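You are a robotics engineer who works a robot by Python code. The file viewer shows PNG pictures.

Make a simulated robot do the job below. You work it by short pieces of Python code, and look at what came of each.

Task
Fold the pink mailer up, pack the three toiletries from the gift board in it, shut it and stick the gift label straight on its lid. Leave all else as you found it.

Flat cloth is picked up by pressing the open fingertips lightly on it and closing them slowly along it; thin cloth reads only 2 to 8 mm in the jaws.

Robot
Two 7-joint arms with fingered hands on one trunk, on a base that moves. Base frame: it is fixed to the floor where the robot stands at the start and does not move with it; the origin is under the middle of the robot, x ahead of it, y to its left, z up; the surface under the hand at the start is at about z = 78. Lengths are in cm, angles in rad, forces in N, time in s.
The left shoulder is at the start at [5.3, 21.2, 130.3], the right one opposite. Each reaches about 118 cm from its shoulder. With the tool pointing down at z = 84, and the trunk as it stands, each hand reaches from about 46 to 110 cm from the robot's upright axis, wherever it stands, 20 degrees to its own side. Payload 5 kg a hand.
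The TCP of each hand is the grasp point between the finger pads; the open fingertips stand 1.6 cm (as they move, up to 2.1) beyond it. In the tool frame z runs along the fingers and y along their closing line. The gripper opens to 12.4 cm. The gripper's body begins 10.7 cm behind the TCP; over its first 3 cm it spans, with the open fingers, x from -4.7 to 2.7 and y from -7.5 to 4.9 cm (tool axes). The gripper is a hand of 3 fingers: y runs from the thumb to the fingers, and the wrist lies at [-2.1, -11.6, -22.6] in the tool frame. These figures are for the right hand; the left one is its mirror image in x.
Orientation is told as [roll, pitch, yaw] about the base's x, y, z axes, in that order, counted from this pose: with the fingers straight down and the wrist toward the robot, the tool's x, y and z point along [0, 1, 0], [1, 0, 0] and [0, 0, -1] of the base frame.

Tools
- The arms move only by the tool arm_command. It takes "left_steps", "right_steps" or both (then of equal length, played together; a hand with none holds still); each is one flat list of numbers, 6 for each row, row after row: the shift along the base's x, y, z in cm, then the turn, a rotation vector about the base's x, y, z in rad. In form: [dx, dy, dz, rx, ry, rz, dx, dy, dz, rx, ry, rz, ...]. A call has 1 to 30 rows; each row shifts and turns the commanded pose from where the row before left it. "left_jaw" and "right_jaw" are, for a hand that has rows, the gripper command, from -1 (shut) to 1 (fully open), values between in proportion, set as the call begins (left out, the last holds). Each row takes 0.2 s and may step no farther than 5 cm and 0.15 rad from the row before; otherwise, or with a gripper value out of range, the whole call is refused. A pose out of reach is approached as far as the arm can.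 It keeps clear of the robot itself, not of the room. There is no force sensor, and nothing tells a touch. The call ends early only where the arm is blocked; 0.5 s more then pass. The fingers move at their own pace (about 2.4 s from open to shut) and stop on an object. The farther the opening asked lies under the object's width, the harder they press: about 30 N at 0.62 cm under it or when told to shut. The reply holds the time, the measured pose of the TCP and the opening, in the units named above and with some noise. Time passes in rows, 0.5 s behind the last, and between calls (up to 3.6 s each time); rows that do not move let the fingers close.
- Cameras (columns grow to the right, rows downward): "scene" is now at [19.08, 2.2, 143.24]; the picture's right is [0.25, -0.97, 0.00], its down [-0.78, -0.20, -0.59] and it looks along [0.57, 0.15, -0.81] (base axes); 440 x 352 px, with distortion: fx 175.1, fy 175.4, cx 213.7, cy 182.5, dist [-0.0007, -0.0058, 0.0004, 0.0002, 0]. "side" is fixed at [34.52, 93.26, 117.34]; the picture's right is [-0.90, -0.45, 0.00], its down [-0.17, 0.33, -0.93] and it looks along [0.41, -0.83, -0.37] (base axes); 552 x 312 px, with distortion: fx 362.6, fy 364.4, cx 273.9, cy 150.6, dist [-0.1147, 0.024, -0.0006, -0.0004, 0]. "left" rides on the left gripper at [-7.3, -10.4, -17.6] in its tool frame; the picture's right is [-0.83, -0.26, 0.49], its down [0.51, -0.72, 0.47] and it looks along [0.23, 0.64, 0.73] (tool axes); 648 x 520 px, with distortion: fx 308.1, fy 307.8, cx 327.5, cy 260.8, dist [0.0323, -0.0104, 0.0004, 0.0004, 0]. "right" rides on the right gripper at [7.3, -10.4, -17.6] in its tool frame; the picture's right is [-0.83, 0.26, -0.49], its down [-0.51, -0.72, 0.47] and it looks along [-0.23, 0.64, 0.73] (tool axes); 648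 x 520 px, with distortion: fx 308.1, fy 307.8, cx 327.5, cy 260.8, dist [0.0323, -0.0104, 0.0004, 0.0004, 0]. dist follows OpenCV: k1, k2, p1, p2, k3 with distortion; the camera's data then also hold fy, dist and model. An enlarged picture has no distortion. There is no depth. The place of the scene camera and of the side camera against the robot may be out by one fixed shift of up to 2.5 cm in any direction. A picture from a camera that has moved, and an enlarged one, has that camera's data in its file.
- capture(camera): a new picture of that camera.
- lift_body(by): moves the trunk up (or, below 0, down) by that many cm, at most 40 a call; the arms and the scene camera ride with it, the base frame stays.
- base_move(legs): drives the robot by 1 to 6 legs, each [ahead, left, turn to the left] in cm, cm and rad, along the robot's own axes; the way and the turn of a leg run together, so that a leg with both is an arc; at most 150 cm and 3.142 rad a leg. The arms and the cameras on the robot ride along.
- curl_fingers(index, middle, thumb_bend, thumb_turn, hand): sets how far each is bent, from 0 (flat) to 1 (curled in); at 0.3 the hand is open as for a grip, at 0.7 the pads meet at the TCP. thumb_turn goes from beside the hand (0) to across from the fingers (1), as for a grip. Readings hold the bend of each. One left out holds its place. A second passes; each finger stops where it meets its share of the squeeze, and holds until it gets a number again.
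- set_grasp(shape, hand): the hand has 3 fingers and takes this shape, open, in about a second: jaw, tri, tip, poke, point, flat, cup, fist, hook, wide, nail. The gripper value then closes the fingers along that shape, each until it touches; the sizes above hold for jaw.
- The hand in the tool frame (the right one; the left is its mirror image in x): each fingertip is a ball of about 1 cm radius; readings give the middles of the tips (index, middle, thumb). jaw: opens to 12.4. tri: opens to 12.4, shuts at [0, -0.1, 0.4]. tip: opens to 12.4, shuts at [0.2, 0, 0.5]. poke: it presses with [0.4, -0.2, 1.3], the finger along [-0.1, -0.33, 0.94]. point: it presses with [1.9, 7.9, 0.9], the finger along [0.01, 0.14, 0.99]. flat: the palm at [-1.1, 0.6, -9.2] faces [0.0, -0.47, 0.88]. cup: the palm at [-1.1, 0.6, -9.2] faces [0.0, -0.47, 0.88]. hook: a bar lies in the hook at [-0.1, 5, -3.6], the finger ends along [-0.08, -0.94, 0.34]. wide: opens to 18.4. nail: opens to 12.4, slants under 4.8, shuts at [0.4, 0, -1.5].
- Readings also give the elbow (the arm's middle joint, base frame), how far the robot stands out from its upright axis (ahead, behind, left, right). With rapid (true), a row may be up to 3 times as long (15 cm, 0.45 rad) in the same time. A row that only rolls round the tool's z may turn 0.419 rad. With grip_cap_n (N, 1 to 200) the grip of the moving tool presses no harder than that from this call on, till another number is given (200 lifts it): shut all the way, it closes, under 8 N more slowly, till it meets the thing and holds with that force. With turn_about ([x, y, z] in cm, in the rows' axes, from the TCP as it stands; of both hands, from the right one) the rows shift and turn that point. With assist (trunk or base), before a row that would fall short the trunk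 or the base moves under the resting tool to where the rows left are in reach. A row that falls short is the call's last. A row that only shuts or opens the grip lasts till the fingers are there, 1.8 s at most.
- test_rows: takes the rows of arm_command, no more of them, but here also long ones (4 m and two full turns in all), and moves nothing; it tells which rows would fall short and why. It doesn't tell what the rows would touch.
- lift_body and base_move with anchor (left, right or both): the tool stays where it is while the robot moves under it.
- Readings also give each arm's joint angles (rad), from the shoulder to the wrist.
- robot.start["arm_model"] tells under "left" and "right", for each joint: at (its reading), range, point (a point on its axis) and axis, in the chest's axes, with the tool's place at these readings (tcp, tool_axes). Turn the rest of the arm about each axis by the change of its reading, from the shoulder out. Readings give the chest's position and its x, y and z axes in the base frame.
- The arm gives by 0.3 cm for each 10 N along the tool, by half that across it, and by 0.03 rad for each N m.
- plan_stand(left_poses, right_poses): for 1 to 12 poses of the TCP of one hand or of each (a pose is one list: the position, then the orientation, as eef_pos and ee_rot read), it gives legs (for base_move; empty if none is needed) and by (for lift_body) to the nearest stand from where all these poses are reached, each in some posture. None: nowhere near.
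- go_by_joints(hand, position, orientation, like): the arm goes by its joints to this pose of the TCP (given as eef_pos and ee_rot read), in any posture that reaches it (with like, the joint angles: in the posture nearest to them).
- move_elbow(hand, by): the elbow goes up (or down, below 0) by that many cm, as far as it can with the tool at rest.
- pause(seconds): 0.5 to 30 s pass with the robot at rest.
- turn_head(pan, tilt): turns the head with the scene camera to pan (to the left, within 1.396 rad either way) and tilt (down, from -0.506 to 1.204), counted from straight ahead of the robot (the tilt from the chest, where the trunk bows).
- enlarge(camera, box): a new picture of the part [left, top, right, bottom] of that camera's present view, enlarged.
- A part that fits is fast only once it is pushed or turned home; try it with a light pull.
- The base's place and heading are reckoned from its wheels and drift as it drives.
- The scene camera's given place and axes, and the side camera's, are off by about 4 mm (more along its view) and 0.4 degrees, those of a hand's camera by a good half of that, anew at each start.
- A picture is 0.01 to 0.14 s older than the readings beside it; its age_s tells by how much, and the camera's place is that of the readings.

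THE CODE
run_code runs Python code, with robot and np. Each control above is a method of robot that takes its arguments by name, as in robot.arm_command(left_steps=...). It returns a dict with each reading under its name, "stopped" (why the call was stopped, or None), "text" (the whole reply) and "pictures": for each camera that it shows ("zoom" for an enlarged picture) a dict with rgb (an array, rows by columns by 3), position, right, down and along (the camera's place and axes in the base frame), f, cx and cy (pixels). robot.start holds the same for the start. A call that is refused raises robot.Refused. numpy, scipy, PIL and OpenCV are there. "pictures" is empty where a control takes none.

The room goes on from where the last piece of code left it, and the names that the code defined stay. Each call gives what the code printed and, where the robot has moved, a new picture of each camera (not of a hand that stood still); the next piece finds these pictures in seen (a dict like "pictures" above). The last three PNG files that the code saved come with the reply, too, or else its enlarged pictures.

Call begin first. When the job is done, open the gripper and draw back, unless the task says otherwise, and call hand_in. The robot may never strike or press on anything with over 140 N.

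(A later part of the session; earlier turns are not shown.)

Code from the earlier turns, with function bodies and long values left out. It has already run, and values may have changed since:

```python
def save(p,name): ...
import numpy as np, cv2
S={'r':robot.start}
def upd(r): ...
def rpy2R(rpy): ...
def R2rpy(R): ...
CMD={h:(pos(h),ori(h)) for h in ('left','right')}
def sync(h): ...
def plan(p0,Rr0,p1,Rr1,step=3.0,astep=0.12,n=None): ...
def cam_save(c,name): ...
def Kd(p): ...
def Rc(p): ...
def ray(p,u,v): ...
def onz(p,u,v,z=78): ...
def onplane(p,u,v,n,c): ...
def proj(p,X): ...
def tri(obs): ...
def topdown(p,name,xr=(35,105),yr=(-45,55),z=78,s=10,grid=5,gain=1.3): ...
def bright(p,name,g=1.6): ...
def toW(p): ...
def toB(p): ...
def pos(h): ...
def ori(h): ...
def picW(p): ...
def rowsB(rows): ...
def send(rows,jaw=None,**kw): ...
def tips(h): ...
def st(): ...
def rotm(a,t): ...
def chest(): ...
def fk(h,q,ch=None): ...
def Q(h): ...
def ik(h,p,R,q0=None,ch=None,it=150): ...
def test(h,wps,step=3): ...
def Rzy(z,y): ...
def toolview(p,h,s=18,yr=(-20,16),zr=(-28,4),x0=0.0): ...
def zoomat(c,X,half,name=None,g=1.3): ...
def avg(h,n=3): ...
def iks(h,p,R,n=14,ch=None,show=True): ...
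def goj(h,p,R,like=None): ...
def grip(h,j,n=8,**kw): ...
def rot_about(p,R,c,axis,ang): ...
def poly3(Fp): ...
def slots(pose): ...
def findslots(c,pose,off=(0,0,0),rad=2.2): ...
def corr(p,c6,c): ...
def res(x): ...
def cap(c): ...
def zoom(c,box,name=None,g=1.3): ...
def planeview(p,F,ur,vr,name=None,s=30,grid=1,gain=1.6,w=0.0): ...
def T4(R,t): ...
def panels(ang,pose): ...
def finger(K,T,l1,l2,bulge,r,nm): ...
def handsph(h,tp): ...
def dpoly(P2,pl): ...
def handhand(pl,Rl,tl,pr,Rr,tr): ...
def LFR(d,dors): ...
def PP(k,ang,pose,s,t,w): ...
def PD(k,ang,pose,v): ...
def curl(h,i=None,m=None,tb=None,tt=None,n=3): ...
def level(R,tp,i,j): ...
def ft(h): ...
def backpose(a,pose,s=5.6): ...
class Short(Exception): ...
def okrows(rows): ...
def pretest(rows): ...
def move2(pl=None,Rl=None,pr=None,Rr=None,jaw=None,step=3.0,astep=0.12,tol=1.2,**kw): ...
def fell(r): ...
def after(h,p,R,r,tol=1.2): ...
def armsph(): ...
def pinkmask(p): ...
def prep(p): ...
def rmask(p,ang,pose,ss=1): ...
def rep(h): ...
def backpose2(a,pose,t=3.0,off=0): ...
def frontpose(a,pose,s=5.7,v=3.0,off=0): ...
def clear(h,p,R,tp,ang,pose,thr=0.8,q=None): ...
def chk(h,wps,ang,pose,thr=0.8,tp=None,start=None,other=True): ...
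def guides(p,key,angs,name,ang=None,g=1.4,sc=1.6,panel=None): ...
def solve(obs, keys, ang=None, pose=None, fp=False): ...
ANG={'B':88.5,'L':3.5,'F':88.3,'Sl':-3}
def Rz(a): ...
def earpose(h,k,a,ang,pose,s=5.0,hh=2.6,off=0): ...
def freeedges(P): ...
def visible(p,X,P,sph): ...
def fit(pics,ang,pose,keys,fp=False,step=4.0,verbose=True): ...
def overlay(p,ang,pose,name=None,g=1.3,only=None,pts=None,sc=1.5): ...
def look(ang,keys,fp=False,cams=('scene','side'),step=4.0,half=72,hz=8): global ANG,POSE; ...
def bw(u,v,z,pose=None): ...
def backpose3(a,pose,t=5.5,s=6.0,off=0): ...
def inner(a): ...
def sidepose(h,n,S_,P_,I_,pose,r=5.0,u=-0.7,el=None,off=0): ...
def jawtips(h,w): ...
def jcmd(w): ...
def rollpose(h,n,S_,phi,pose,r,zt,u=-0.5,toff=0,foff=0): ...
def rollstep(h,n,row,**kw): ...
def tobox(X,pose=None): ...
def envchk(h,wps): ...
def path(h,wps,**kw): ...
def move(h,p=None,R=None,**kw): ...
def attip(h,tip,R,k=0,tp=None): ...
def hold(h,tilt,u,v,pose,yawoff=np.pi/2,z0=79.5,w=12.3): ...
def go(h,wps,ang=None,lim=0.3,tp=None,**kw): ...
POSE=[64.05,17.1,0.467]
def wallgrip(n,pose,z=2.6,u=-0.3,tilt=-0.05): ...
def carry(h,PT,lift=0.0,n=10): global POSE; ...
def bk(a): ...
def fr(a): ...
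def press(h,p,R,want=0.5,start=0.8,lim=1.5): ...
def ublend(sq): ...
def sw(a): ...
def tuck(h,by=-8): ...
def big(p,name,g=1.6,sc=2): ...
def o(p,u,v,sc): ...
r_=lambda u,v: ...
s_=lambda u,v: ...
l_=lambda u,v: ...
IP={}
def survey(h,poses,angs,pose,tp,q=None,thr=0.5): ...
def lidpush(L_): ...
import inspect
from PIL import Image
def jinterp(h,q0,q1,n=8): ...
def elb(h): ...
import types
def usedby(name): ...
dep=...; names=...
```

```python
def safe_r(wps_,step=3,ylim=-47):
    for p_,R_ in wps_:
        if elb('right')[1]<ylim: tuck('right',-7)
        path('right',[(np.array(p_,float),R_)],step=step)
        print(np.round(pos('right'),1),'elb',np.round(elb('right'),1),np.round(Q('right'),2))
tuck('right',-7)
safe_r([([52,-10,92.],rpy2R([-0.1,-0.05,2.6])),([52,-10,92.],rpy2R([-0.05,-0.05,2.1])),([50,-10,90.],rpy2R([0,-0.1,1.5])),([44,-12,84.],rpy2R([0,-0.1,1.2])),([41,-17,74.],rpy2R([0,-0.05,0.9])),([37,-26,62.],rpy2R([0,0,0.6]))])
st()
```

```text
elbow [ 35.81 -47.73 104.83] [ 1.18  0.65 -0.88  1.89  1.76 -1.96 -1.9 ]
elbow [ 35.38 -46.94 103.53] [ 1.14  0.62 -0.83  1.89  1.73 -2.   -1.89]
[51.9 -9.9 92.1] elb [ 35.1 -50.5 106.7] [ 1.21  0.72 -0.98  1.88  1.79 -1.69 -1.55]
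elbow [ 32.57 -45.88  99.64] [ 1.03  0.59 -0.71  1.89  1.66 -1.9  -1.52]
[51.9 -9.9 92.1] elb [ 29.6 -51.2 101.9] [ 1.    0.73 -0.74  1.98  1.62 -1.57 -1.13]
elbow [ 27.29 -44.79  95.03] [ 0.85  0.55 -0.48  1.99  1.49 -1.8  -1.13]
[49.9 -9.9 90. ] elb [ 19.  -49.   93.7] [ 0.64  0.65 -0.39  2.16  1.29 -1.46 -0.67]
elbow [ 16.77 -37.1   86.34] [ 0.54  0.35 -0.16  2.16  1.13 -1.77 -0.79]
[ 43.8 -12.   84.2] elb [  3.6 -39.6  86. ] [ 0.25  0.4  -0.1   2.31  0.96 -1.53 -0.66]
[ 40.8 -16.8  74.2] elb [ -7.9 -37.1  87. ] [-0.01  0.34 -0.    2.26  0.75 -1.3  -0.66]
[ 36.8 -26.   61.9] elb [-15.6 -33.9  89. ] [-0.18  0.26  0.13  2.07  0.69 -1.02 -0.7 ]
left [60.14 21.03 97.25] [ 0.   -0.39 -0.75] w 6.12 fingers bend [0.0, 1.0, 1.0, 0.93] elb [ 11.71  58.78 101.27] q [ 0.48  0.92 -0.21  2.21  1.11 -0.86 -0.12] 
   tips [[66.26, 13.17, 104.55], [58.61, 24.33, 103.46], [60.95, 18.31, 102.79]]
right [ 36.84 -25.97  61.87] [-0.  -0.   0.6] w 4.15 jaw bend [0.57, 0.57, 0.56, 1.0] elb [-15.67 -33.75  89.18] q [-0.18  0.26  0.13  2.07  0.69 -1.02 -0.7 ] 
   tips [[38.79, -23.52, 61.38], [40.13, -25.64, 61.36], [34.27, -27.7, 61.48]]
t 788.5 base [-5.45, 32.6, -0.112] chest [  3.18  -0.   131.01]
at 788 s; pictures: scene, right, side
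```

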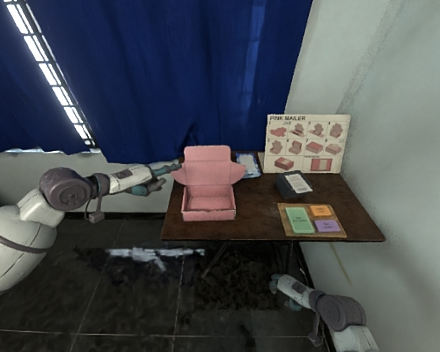

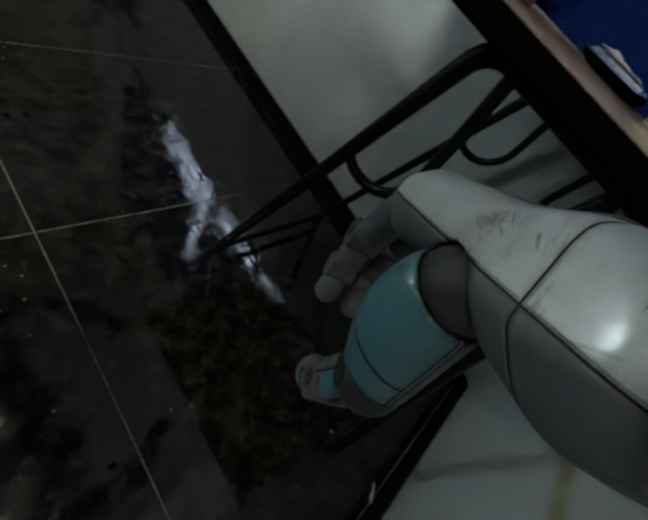

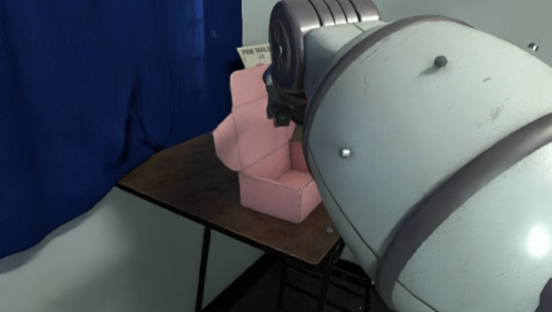

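```python
upd(robot.set_grasp(shape='jaw',hand='left'))
RY=rpy2R([0,0,-np.pi/2+0.02])
go('left',[(np.array([57,10,100.]),rpy2R([0,-0.1,-1.0])),(np.array([58,-12,98.]),rpy2R([0,0,-1.4])),(np.array([62,-33,92.]),RY)],step=3,jaw=jcmd(9.8))
st()
look(ANG,['B','L'],True,cams=('scene','side'))
```

```text
left [ 61.99 -33.02  91.8 ] [-0.    0.01 -1.55] w 9.89 jaw bend [0.38, 0.38, 0.38, 0.98] elb [ 44.32  16.83 103.12] q [ 1.3  -0.04 -1.07  1.42  1.06 -1.29 -0.39] 
   tips [[61.26, -38.91, 91.22], [63.68, -38.85, 91.25], [61.85, -27.01, 91.5]]
right [ 36.85 -25.95  61.85] [-0.   0.   0.6] w 4.15 jaw bend [0.57, 0.57, 0.56, 1.0] elb [-15.46 -33.71  88.65] q [-0.18  0.26  0.13  2.08  0.68 -1.02 -0.7 ] 
   tips [[38.8, -23.5, 61.35], [40.13, -25.62, 61.33], [34.27, -27.68, 61.47]]
t 794.6 base [-5.45, 32.6, -0.112] chest [  3.28  -0.02 131.01]
{'B': 83.0, 'L': 1.2, 'F': 87.5, 'Sl': 88.0, 'Fl': 89.0, 'Bl': 87.5, 'Pl': 90, 'Il': 90, 'Fr': 88.0, 'Br': 93.0, 'Sr': 89, 'Pr': 90, 'Ir': 90} [68.08, 3.68, 0.042] cost 67.9
at 795 s; pictures: scene, left, side, a.png, b.png
```

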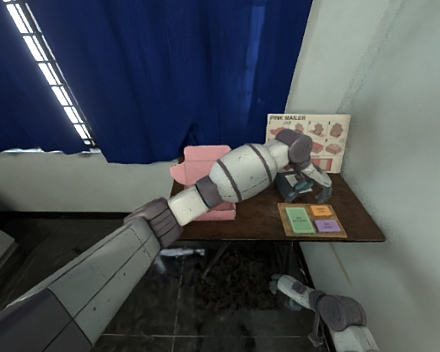

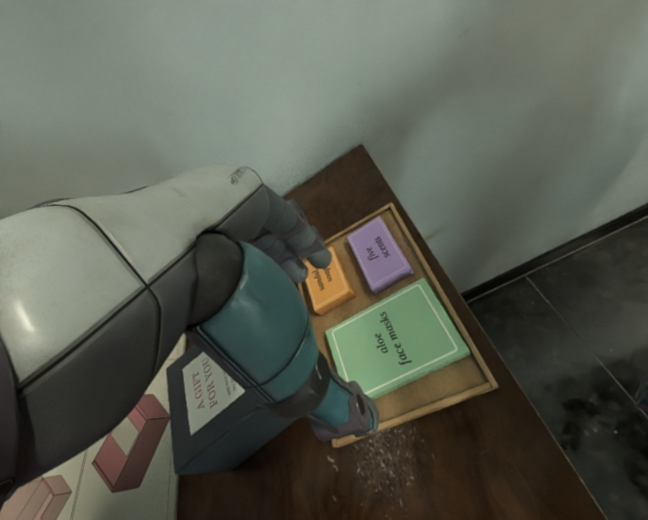

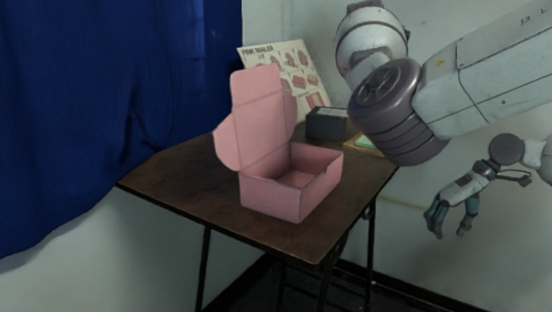

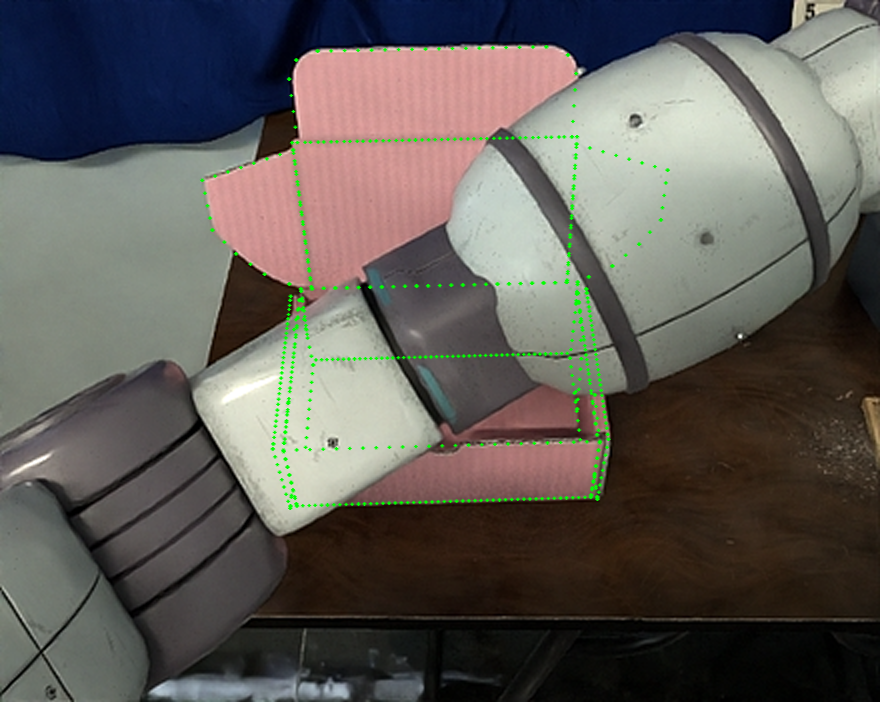

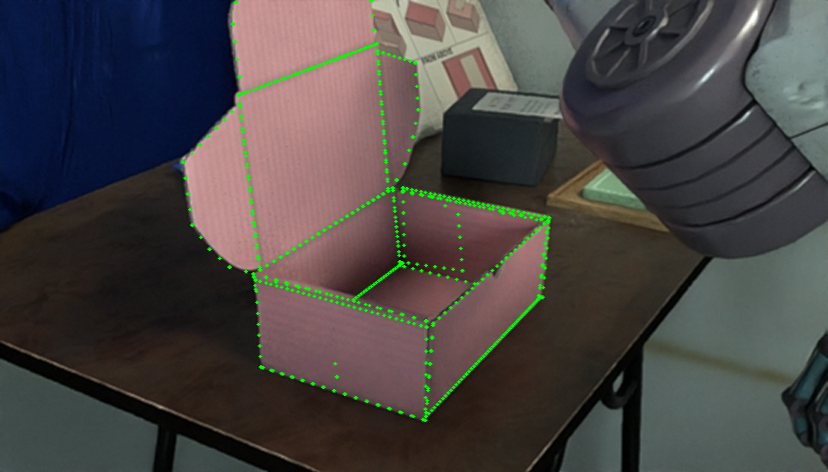

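```python
from PIL import ImageDraw
def mark(pic,pts,name,scale=1,labels=None):
    im_=Image.fromarray(pic['rgb'])
    if scale!=1: im_=im_.resize((int(im_.width*scale),int(im_.height*scale)),Image.LANCZOS)
    d_=ImageDraw.Draw(im_)
    for i_,X_ in enumerate(pts):
        uv=np.ravel(proj(pic,np.array(X_,float)))
        u_,v_=(uv[0]+0.5)*scale-0.5,(uv[1]+0.5)*scale-0.5
        d_.ellipse([u_-2,v_-2,u_+2,v_+2],fill=(255,0,0))
        if labels: d_.text((u_+4,v_-4),labels[i_],fill=(255,255,0))
    im_.save(name)
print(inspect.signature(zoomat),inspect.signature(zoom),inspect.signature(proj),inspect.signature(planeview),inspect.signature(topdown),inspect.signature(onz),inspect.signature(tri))
Z1=zoom('left',[280,180,520,450],'a.png')
mark(Z1,list(IP.values()),'a.png',1,list(IP.keys()))
```

```text
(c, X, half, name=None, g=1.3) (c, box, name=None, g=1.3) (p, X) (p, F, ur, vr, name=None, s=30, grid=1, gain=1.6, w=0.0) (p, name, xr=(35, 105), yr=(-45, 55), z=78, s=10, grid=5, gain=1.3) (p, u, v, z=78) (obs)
at 795 s; pictures: a.png
```

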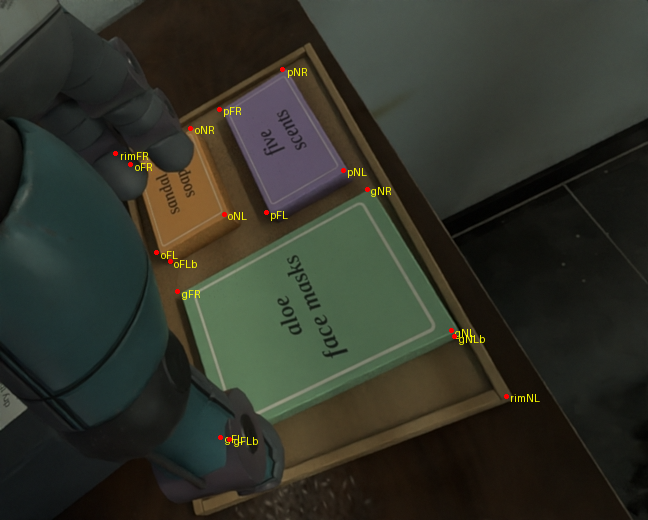

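```python
SKIP={'board'}
RYg=rotm([0.02,0,0])@RY if False else RY
go('left',[(np.array([63.2,-35.0,83.0]),RY)],step=2.5,jaw=jcmd(9.0))
rep('left'); print(np.round(tips('left'),2))
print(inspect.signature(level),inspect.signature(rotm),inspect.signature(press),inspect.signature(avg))
tp_=np.array(tips('left'))
Z1=zoomat('left',np.array([63,-37,79.5]),130,'a.png')
mark(Z1,list(IP.values())+list(tp_)+[np.r_[t_[:2],78.55] for t_ in tp_],'a.png',1,list(IP.keys())+['i','m','t','I','M','T'])
Z2=zoomat('scene',np.array([63,-37,79.5]),36,'b.png')
mark(Z2,list(IP.values())+list(tp_)+[np.r_[t_[:2],78.55] for t_ in tp_],'b.png',1,list(IP.keys())+['i','m','t','I','M','T'])
```

```text
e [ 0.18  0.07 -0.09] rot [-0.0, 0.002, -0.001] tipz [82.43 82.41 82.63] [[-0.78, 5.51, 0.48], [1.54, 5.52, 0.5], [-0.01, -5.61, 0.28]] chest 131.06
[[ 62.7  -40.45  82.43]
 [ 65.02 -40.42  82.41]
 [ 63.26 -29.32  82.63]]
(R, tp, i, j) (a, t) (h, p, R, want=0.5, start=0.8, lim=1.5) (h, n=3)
at 797 s; pictures: scene, left, side, a.png, b.png
```

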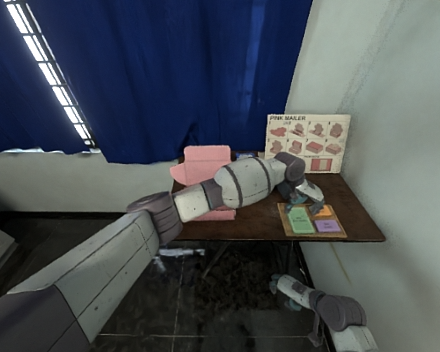

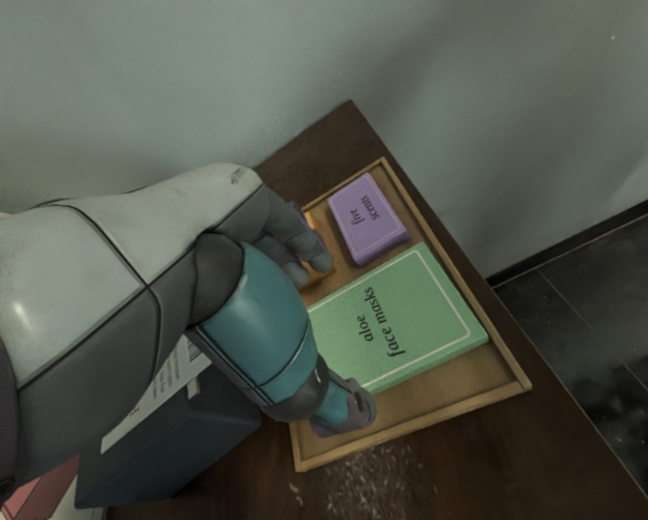

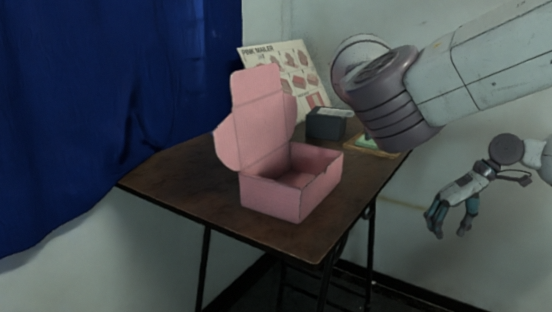

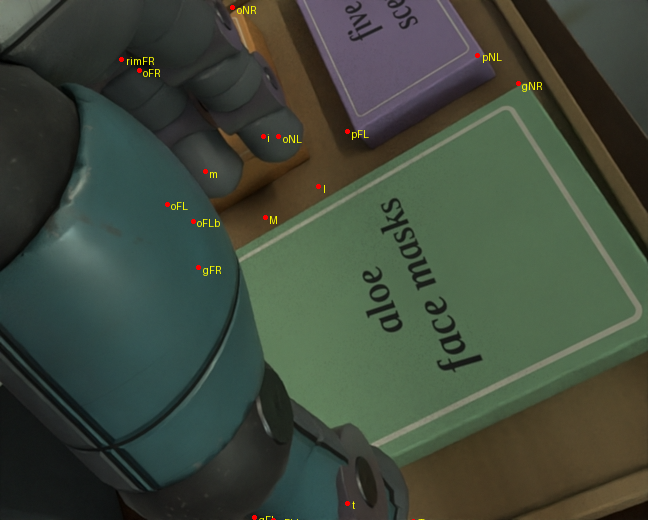

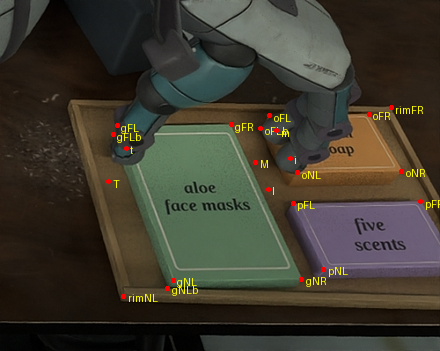

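```python
RG=rotm([1,0,0],-0.019)@RY
for z_ in (81.5,80.6,80.2,79.95):
    move('left',np.array([63.05,-35.05,z_]),RG,step=0.8); rep('left')
print(np.round(tips('left'),2))
Z1=zoomat('left',np.array([63,-37,79.5]),130,'a.png')
Z2=zoomat('scene',np.array([63,-37,79.5]),36,'b.png')
```

```text
e [ 0.16 -0.    0.04] rot [-0.002, -0.0, -0.003] tipz [81.18 81.16 81.14] [[-0.78, 5.51, 0.48], [1.54, 5.52, 0.5], [-0.01, -5.61, 0.28]] chest 131.01
  e [ 0.03 -0.05 -0.01] rot [-0.003, 0.003, -0.002] tipz [80.23 80.2  80.19] [[-0.78, 5.51, 0.48], [1.44, 5.42, 0.51], [-0.01, -5.61, 0.28]] chest 131.01
  e [-0.13  0.03  0.13] rot [-0.003, 0.001, -0.002] tipz [79.97 79.94 79.93] [[-0.78, 5.51, 0.48], [1.44, 5.42, 0.51], [-0.01, -5.61, 0.28]] chest 130.93
  e [ 0.04 -0.11  0.28] rot [0.002, -0.0, -0.003] tipz [79.84 79.8  79.85] [[-0.78, 5.51, 0.48], [1.61, 5.53, 0.52], [-0.01, -5.61, 0.28]] chest 130.94
[[ 62.41 -40.69  79.84]
 [ 64.8  -40.67  79.8 ]
 [ 62.99 -29.55  79.85]]
at 800 s; pictures: scene, left, side, a.png, b.png
```

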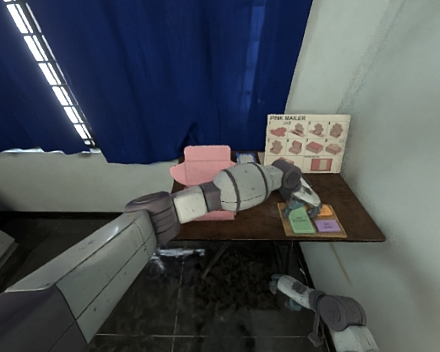

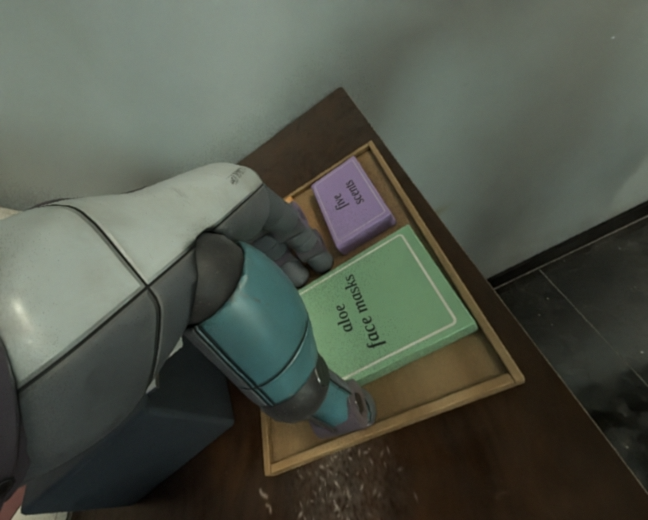

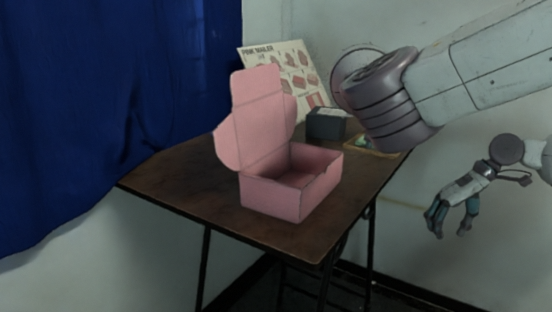

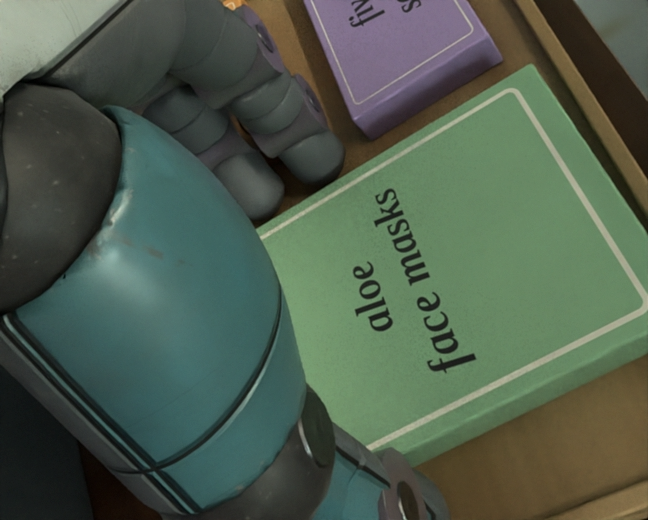

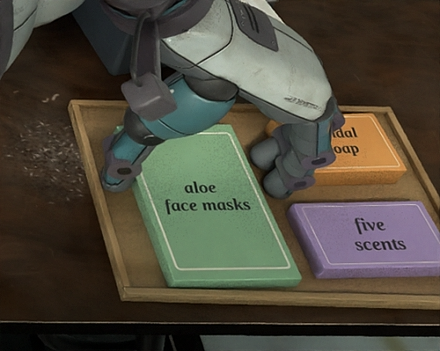

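```python
move('left',np.array([63.05,-35.0,80.03]),RG,step=0.8)
grip('left',-1,8,grip_cap_n=14); rep('left'); print(S['left']['w'] if 'w' in S['left'] else S['left'].keys()) if 'left' in S else print(S.keys())
st()
move('left',np.array([63.05,-35.0,81.0]),RG,step=0.5); rep('left')
move('left',np.array([63.05,-35.0,82.5]),RG,step=0.8); rep('left')
Z1=zoomat('left',np.array([63,-37,81.5]),150,'a.png')
Z2=zoomat('scene',np.array([63,-37,80.5]),36,'b.png')
```

```text
e [-0.08 -0.02  0.18] rot [0.006, 0.002, -0.0] tipz [79.75 79.79 79.68] [[-0.9, 4.56, 0.52], [1.58, 4.68, 0.48], [-0.01, -5.29, 0.46]] chest 130.93
dict_keys(['r'])
left [ 62.97 -35.02  80.21] [-0.   -0.01 -1.55] w 7.84 jaw bend [0.46, 0.46, 0.44, 0.99] elb [ 45.31  16.63 105.09] q [ 1.36 -0.03 -1.36  1.22  1.24 -0.96 -0.46] 
   tips [[62.16, -39.6, 79.75], [64.64, -39.68, 79.79], [62.85, -29.74, 79.68]]
right [ 36.83 -25.93  61.89] [-0.   0.   0.6] w 4.15 jaw bend [0.57, 0.57, 0.56, 1.0] elb [-15.81 -33.96  89.08] q [-0.18  0.26  0.13  2.08  0.68 -1.02 -0.7 ] 
   tips [[38.78, -23.48, 61.39], [40.11, -25.59, 61.37], [34.25, -27.65, 61.51]]
t 802.9 base [-5.45, 32.6, -0.112] chest [  3.12   0.15 130.93]
  e [-0.02  0.06 -0.03] rot [-0.001, -0.001, -0.001] tipz [80.57 80.59 80.5 ] [[-0.98, 4.73, 0.49], [1.58, 4.68, 0.48], [-0.16, -5.27, 0.36]] chest 130.92
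  e [ 0.    0.06 -0.06] rot [-0.003, -0.0, -0.002] tipz [82.05 82.06 81.96] [[-0.98, 4.73, 0.49], [1.58, 4.68, 0.48], [-0.16, -5.27, 0.36]] chest 130.92
at 805 s; pictures: scene, left, side, a.png, b.png
```

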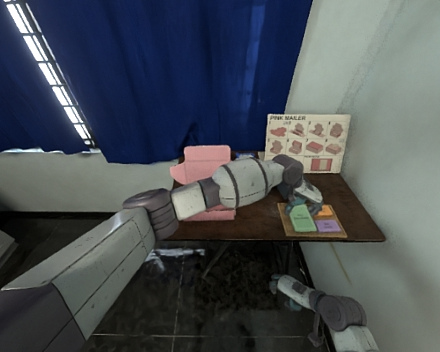

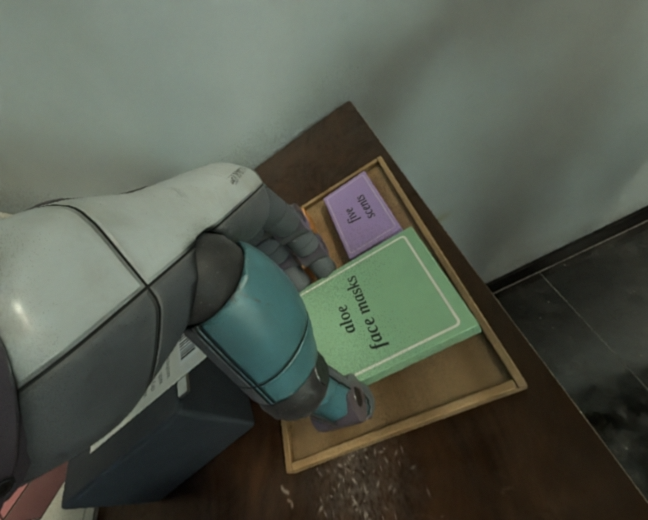

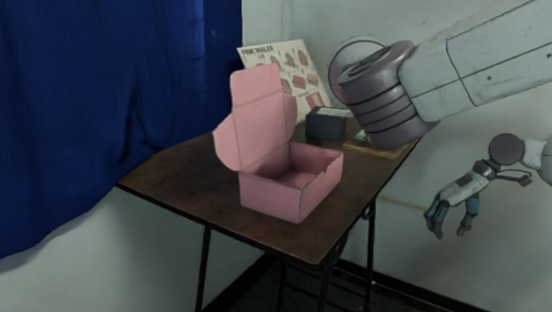

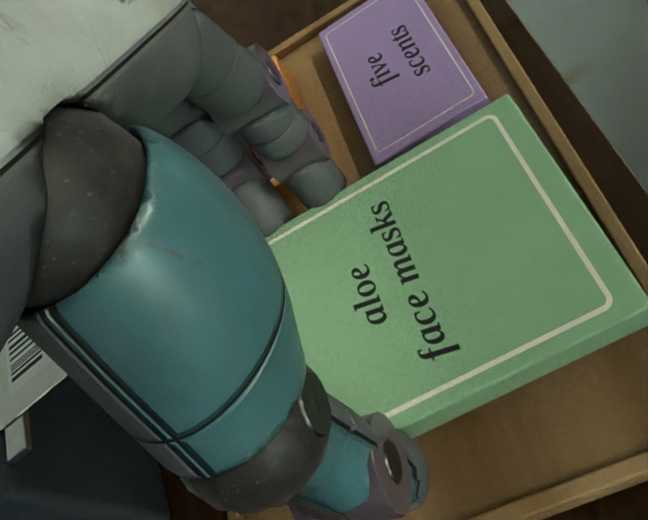

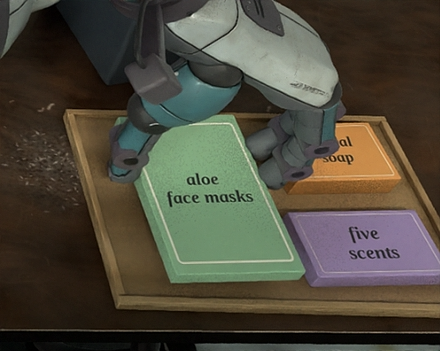

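```python
print(test('left',[(np.array([64.85,-18,83.]),RG),(np.array([63,-18,86.]),rpy2R([0,0,-0.8])),(np.array([63,-18,86.]),rpy2R([0,0,0.02])),(np.array([63,-18,78.5]),rpy2R([0,0,0.02]))]))
go('left',[(np.array([63.3,-34,83.]),RG),(np.array([64.6,-18.5,83.]),RG),(np.array([64.6,-18.5,80.6]),RG)],step=1.5)
for z_ in (80.0,79.7,79.5):
    move('left',np.array([64.6,-18.5,z_]),RG,step=0.5); rep('left')
Z2=zoomat('scene',np.array([63,-18,80.5]),36,'b.png')
```

```text
9 every row is in reach
left fingertips at the last pose, as now bent (base frame): [[59.8, 6.3, 78.0], [60.0, 8.8, 78.0], [49.9, 8.1, 78.1]]
every row is in reach
left fingertips at the last pose, as now bent (base frame): [[59.8, 6.3, 78.0], [60.0, 8.8, 78.0], [49.9, 8.1, 78.1]]
  e [-0.08  0.14 -0.15] rot [-0.003, 0.002, -0.001] tipz [79.47 79.47 79.37] [[-0.98, 4.73, 0.49], [1.58, 4.68, 0.48], [-0.16, -5.27, 0.36]] chest 131.04
  e [-0.03  0.24 -0.08] rot [-0.003, 0.002, -0.001] tipz [79.24 79.24 79.2 ] [[-0.98, 4.73, 0.49], [1.58, 4.68, 0.48], [-0.14, -5.17, 0.31]] chest 131.04
  e [-0.07  0.05  0.08] rot [-0.001, -0.0, 0.001] tipz [79.18 79.19 79.06] [[-0.98, 4.73, 0.49], [1.58, 4.68, 0.48], [-0.09, -5.31, 0.41]] chest 131.16
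at 809 s; pictures: scene, left, side, b.png
```

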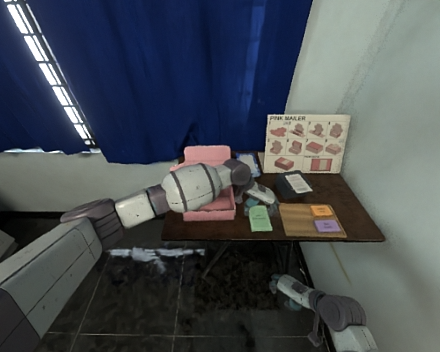

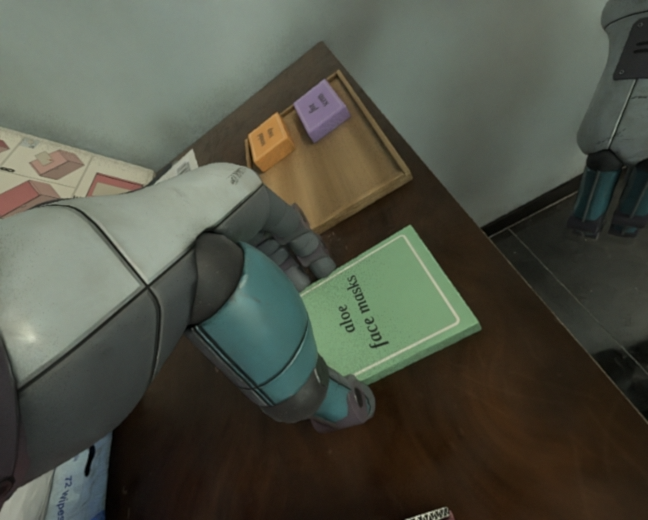

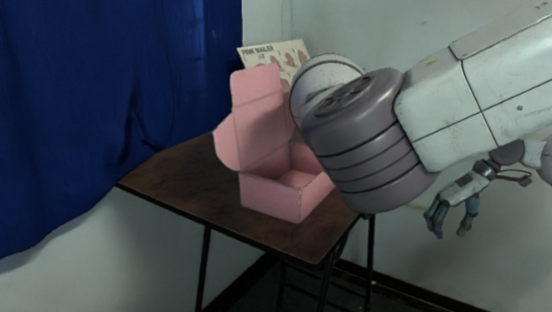

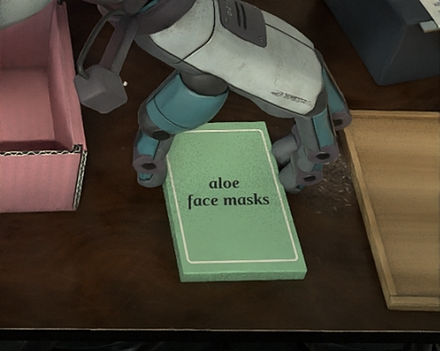

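```python
grip('left',jcmd(9.6),5)
move('left',np.array([64.6,-18.5,86.]),RG,step=2)
go('left',[(np.array([62.8,-18.3,88.]),rpy2R([0,0,-0.8])),(np.array([62.8,-18.3,88.]),rpy2R([0,0,0.02]))],step=2)
upd(robot.set_grasp(shape='wide',hand='left'))
st(); rep('left')
r_l=cap('left'); r_s=zoomat('scene',np.array([63,-18,80.5]),36,'b.png')
Z1=zoomat('left',np.array([63,-18,79]),130,'a.png')
```

```text
left [ 62.81 -18.22  88.02] [-0.   -0.    0.02] w 17.68 wide bend [0.16, 0.17, 0.0, 1.0] elb [41.65 25.54 99.37] q [ 1.2   0.15 -1.22  1.8   0.23 -1.73  1.26] 
   tips [[72.83, -18.85, 89.92], [72.67, -16.42, 89.62], [52.68, -18.41, 89.78]]
right [ 36.8  -25.9   61.93] [-0.   0.   0.6] w 4.15 jaw bend [0.57, 0.57, 0.56, 1.0] elb [-15.81 -33.99  89.04] q [-0.18  0.26  0.13  2.08  0.68 -1.02 -0.7 ] 
   tips [[38.74, -23.45, 61.43], [40.08, -25.57, 61.41], [34.22, -27.62, 61.55]]
t 817.6 base [-5.45, 32.6, -0.112] chest [  3.11  -0.03 131.07]
  e [0.01 0.08 0.02] rot [-0.002, -0.001, -0.001] tipz [89.92 89.62 89.78] [[-0.82, 10.01, -1.89], [1.61, 9.89, -1.59], [0.0, -10.13, -1.77]] chest 131.07
at 818 s; pictures: scene, left, side, b.png, a.png
```

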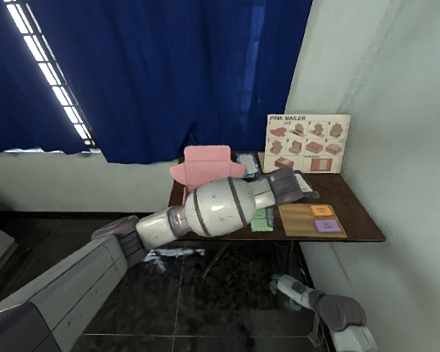

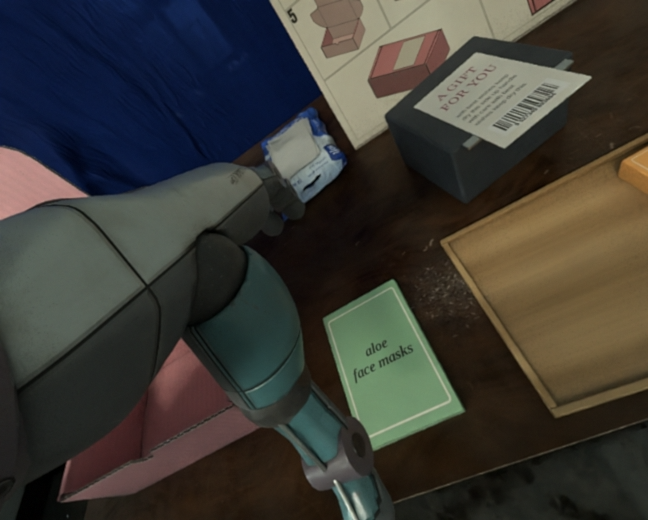

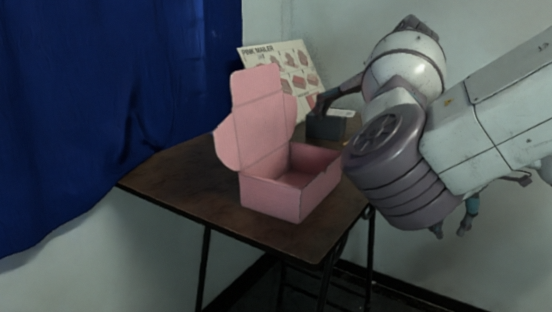

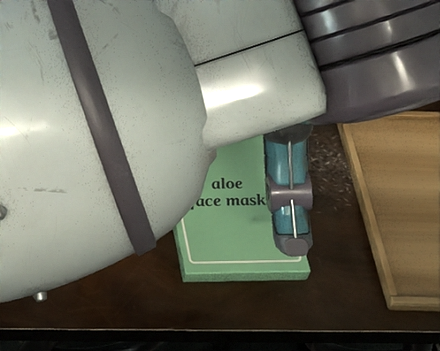

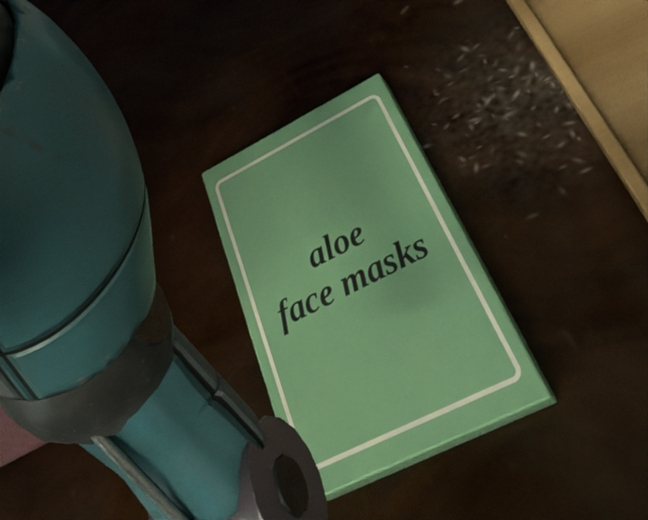

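```python
for nm,(u_,v_,z_) in {'FL':(203,176,79.15),'FR':(378,74,79.15),'NRb':(555,403,78.0),'NRt':(541,384,79.15),'Nb':(330,499,78.0)}.items():
    print(nm,np.round(onz(Z1,u_,v_,z_),2))
LABP=[zoom('left',[370,20,610,215],'c.png')]
for j_ in (0.55,0.45):
    grip('left',j_,4); rep('left'); print(S['r'].get('left_opening'),[k for k in S['r'] if 'open' in k or 'width' in k])
st()
```

```text
FL [ 68.49 -14.34  79.15]
FR [ 68.88 -22.67  79.15]
NRb [ 56.5  -22.99  78.  ]
NRt [ 56.91 -22.98  79.15]
Nb [ 56.28 -15.15  78.  ]
  e [0.01 0.08 0.01] rot [-0.002, -0.001, -0.001] tipz [88.16 87.93 88.36] [[-0.93, 7.96, -0.14], [1.63, 8.01, 0.08], [-0.02, -8.07, -0.36]] chest 131.07
None ['left_gripper_width', 'right_gripper_width']
  e [0.01 0.08 0.01] rot [-0.002, -0.001, -0.001] tipz [87.97 87.79 87.99] [[-0.92, 7.59, 0.05], [1.51, 7.67, 0.22], [0.01, -7.72, 0.01]] chest 131.07
None ['left_gripper_width', 'right_gripper_width']
left [ 62.81 -18.22  88.01] [-0.   -0.    0.02] w 13.31 wide bend [0.29, 0.28, 0.38, 0.97] elb [41.65 25.54 99.37] q [ 1.2   0.15 -1.22  1.8   0.23 -1.73  1.26] 
   tips [[70.42, -19.0, 87.97], [70.45, -16.57, 87.79], [55.09, -18.36, 87.99]]
right [ 36.8  -25.9   61.93] [-0.   0.   0.6] w 4.15 jaw bend [0.57, 0.57, 0.56, 1.0] elb [-15.81 -33.99  89.04] q [-0.18  0.26  0.13  2.08  0.68 -1.02 -0.7 ] 
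   tips [[38.74, -23.45, 61.43], [40.08, -25.57, 61.41], [34.22, -27.62, 61.55]]
t 821.2 base [-5.45, 32.6, -0.112] chest [  3.11  -0.03 131.07]
at 821 s; pictures: scene, left, side, c.png
```

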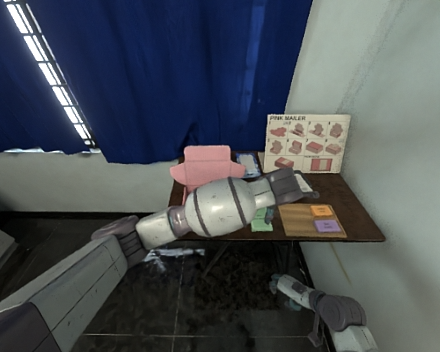

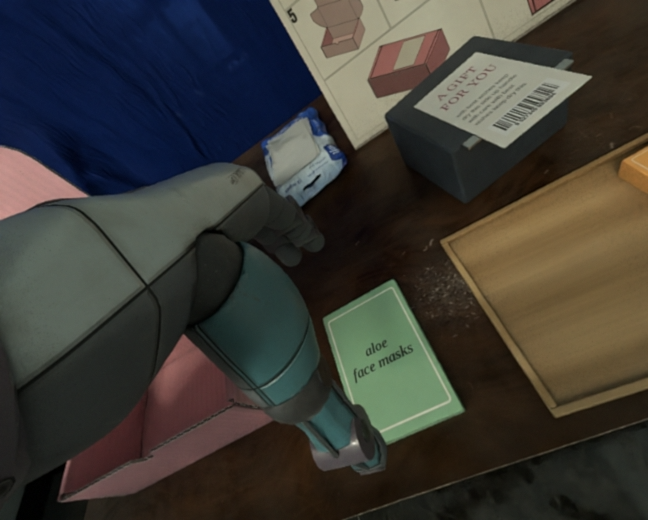

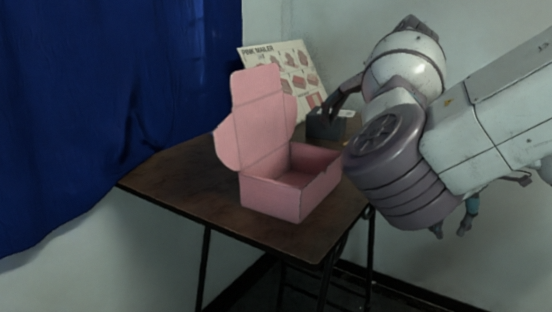

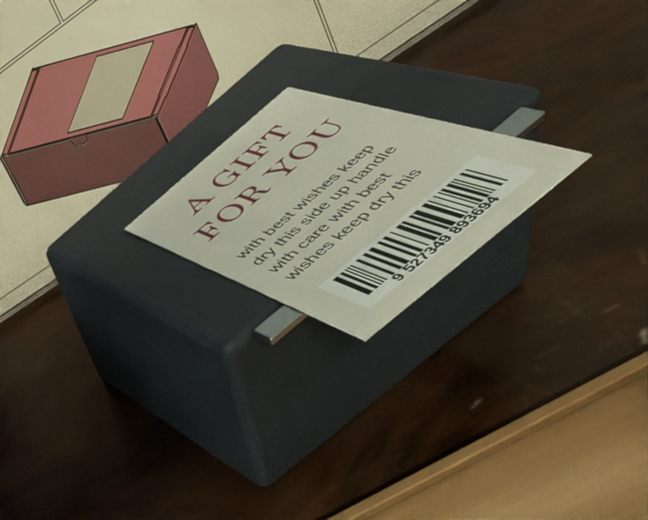

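```python
tpw=np.array([[-0.9,7.0,0.35],[1.55,7.05,0.45],[0,-7.1,0.3]])
for u_ in (1.2,0.6):
  for tl in (0,0.06,0.12):
    Rp=rotm([0,1,0],-tl)@rpy2R([0,0,-np.pi/2+POSE[2]])
    for z_ in (79.8,84,90):
        p_=bw(u_,0,0); p_[2]=z_
        q_,e_=ik('left',p_,Rp,np.array([1.2,0.2,-0.9,1.7,1.1,-1.0,-0.4]))
        print(u_,tl,z_,np.round(Rp[:,2],2),clear('left',p_,Rp,tpw,ANG,POSE,thr=1.5,q=q_))
```

```text
1.2 0 79.8 [ 0.  0. -1.] mid_tip/base 0.1; idx_tip/base 0.2; thb_tip/base 0.2; mid_tip/table 0.3; idx_tip/table 0.4; thb_tip/table 0.5; wrist/T 1.0; idx_dist/base 1.1; idx_dist/table 1.3; thb_dist/base 1.3; mid_prox/Br 1.4; mid_dist/base 1.4; mid_dist/Br 1.4; mid_prox/Pr 1.4; mid_prox/Ir 1.4; mid_dist/Ir 1.5; thb_dist/table 1.5;
1.2 0 84 [ 0.  0. -1.] 
1.2 0 90 [ 0.  0. -1.] 
1.2 0.06 79.8 [ 0.06  0.   -1.  ] idx_tip/base 0.2; mid_tip/base 0.2; thb_tip/base 0.2; idx_tip/table 0.4; mid_tip/table 0.4; thb_tip/table 0.4; idx_dist/base 1.0; idx_dist/table 1.2; thb_dist/base 1.3; mid_dist/Br 1.4; mid_prox/Br 1.4; mid_prox/Pr 1.5; mid_prox/Ir 1.5; thb_dist/table 1.5; mid_dist/base 1.5;
1.2 0.06 84 [ 0.06  0.   -1.  ] 
1.2 0.06 90 [ 0.06  0.   -1.  ] 
1.2 0.12 79.8 [ 0.12  0.   -0.99] idx_tip/base 0.1; thb_tip/base 0.2; mid_tip/base 0.3; idx_tip/table 0.3; thb_tip/table 0.4; mid_tip/table 0.5; idx_dist/base 1.0; idx_dist/table 1.2; thb_dist/base 1.2; mid_dist/Br 1.4; thb_dist/table 1.4; mid_prox/Pr 1.5; mid_prox/Ir 1.5;
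1.2 0.12 84 [ 0.12  0.   -0.99] 
1.2 0.12 90 [ 0.12  0.   -0.99] 
0.6 0 79.8 [ 0.  0. -1.] mid_tip/base 0.1; idx_tip/base 0.2; thb_tip/base 0.2; mid_tip/table 0.3; idx_tip/table 0.4; thb_tip/table 0.5; idx_dist/base 1.1; idx_dist/table 1.3; thb_dist/base 1.3; mid_dist/Br 1.3; mid_dist/base 1.4; mid_prox/Br 1.4; mid_prox/Pr 1.4; mid_prox/Ir 1.4; mid_dist/Ir 1.5; thb_dist/table 1.5;
0.6 0 84 [ 0.  0. -1.] 
0.6 0 90 [ 0.  0. -1.] 
0.6 0.06 79.8 [ 0.06  0.   -1.  ] idx_tip/base 0.2; mid_tip/base 0.2; thb_tip/base 0.2; idx_tip/table 0.4; mid_tip/table 0.4; thb_tip/table 0.4; idx_dist/base 1.0; idx_dist/table 1.2; thb_dist/base 1.3; mid_dist/Br 1.3; mid_prox/Pr 1.5; mid_prox/Ir 1.5; thb_dist/table 1.5; mid_dist/base 1.5;
0.6 0.06 84 [ 0.06  0.   -1.  ] 
0.6 0.06 90 [ 0.06  0.   -1.  ] 
0.6 0.12 79.8 [ 0.12  0.   -0.99] idx_tip/base 0.1; thb_tip/base 0.2; mid_tip/base 0.3; idx_tip/table 0.3; thb_tip/table 0.4; mid_tip/table 0.5; idx_dist/base 1.0; idx_dist/table 1.2; thb_dist/base 1.2; mid_dist/Br 1.4; thb_dist/table 1.4; mid_prox/Ir 1.5; mid_prox/Pr 1.5;
0.6 0.12 84 [ 0.12  0.   -0.99] 
0.6 0.12 90 [ 0.12  0.   -0.99]
at 821 s; pictures: none, as the robot has not moved
```

```python
RG=rpy2R([0,0,0.03])
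go('left',[(np.array([62.6,-18.85,81.5]),RG)],step=2.0); rep('left')
for z_ in (80.2,79.5,79.3):
    move('left',np.array([62.6,-18.85,z_]),RG,step=0.7); rep('left')
move('left',np.array([62.6,-18.85,79.4]),RG,step=0.7)
grip('left',-1,8,grip_cap_n=14); rep('left'); print(S['r']['left_gripper_width'])
move('left',np.array([62.6,-18.85,80.5]),RG,step=0.5); rep('left')
move('left',np.array([62.6,-18.85,82.5]),RG,step=0.8); rep('left'); print(S['r']['left_gripper_width'])
Z1=zoomat('left',np.array([63,-18,81.5]),150,'a.png')
```

```text
e [-0.05  0.1   0.03] rot [0.003, 0.004, -0.002] tipz [81.45 81.28 81.55] [[-0.92, 7.59, 0.05], [1.51, 7.67, 0.22], [0.01, -7.72, 0.01]] chest 131.03
  e [ 0.08  0.12 -0.02] rot [0.003, 0.002, -0.002] tipz [80.11 79.95 80.19] [[-0.92, 7.59, 0.05], [1.51, 7.67, 0.22], [0.01, -7.72, 0.01]] chest 131.03
  e [ 0.16  0.21 -0.06] rot [0.001, 0.004, -0.002] tipz [79.36 79.19 79.46] [[-0.92, 7.59, 0.05], [1.51, 7.67, 0.22], [0.01, -7.72, 0.01]] chest 131.02
  e [0.08 0.1  0.17] rot [0.001, 0.004, -0.002] tipz [79.39 79.22 79.49] [[-0.92, 7.59, 0.05], [1.51, 7.67, 0.22], [0.01, -7.72, 0.01]] chest 131.02
  e [-0.03  0.17  0.23] rot [0.003, 0.006, -0.001] tipz [79.09 79.19 79.47] [[-0.84, 6.45, 0.5], [1.46, 6.54, 0.41], [-0.04, -7.29, 0.2]] chest 131.03
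11.46
err left [-0.03  0.09  0.4 ]
  e [-0.03  0.09  0.4 ] rot [-0.002, 0.013, -0.003] tipz [80.21 80.27 80.41] [[-0.94, 5.63, 0.62], [1.49, 5.75, 0.55], [0.11, -5.48, 0.56]] chest 131.08
  e [0.07 0.31 0.03] rot [-0.0, 0.001, -0.001] tipz [82.   82.12 82.14] [[-0.94, 4.81, 0.53], [1.46, 4.61, 0.41], [-0.09, -5.4, 0.4]] chest 131.07
8.25
at 830 s; pictures: scene, left, side, a.png
```

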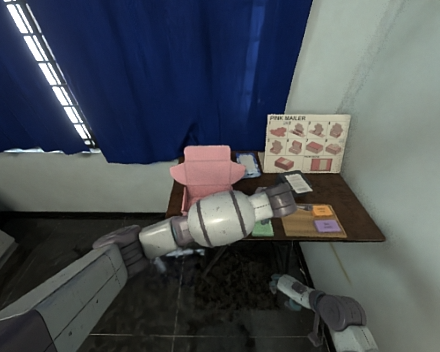

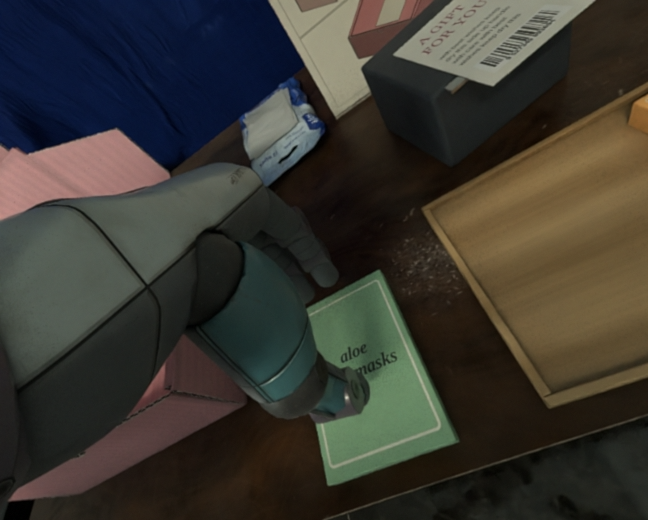

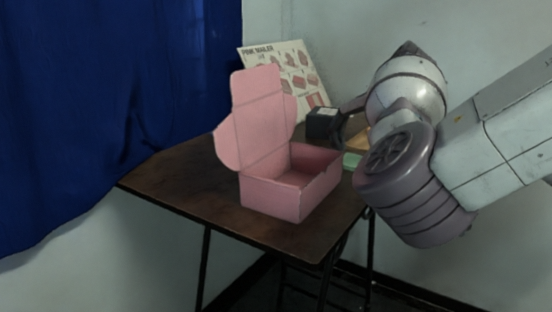

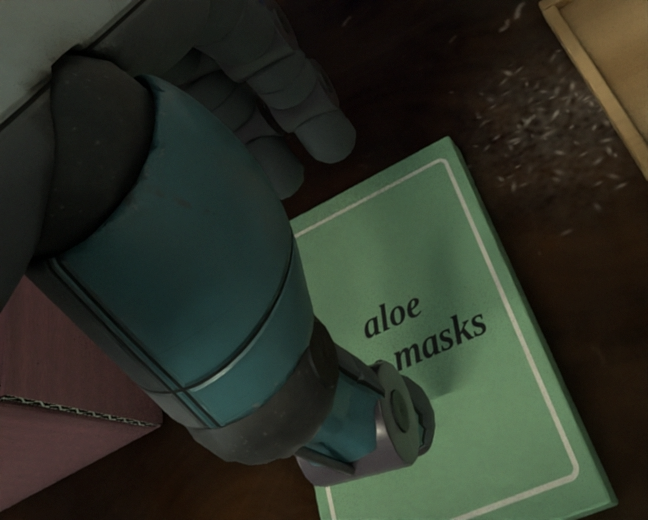

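```python
move('left',np.array([61.5,-18.0,88.]),RG,step=2,jaw=0.45)
grip('left',0.45,4); rep('left'); print(S['r']['left_gripper_width'])
Z1=zoomat('left',np.array([61,-18.5,79]),130,'a.png')
```

```text
e [ 0.04  0.01 -0.01] rot [-0.0, 0.001, -0.001] tipz [87.54 87.78 87.98] [[-0.74, 7.17, 0.44], [1.6, 7.63, 0.2], [0.01, -7.76, 0.02]] chest 131.08
13.02
at 834 s; pictures: scene, left, side, a.png
```

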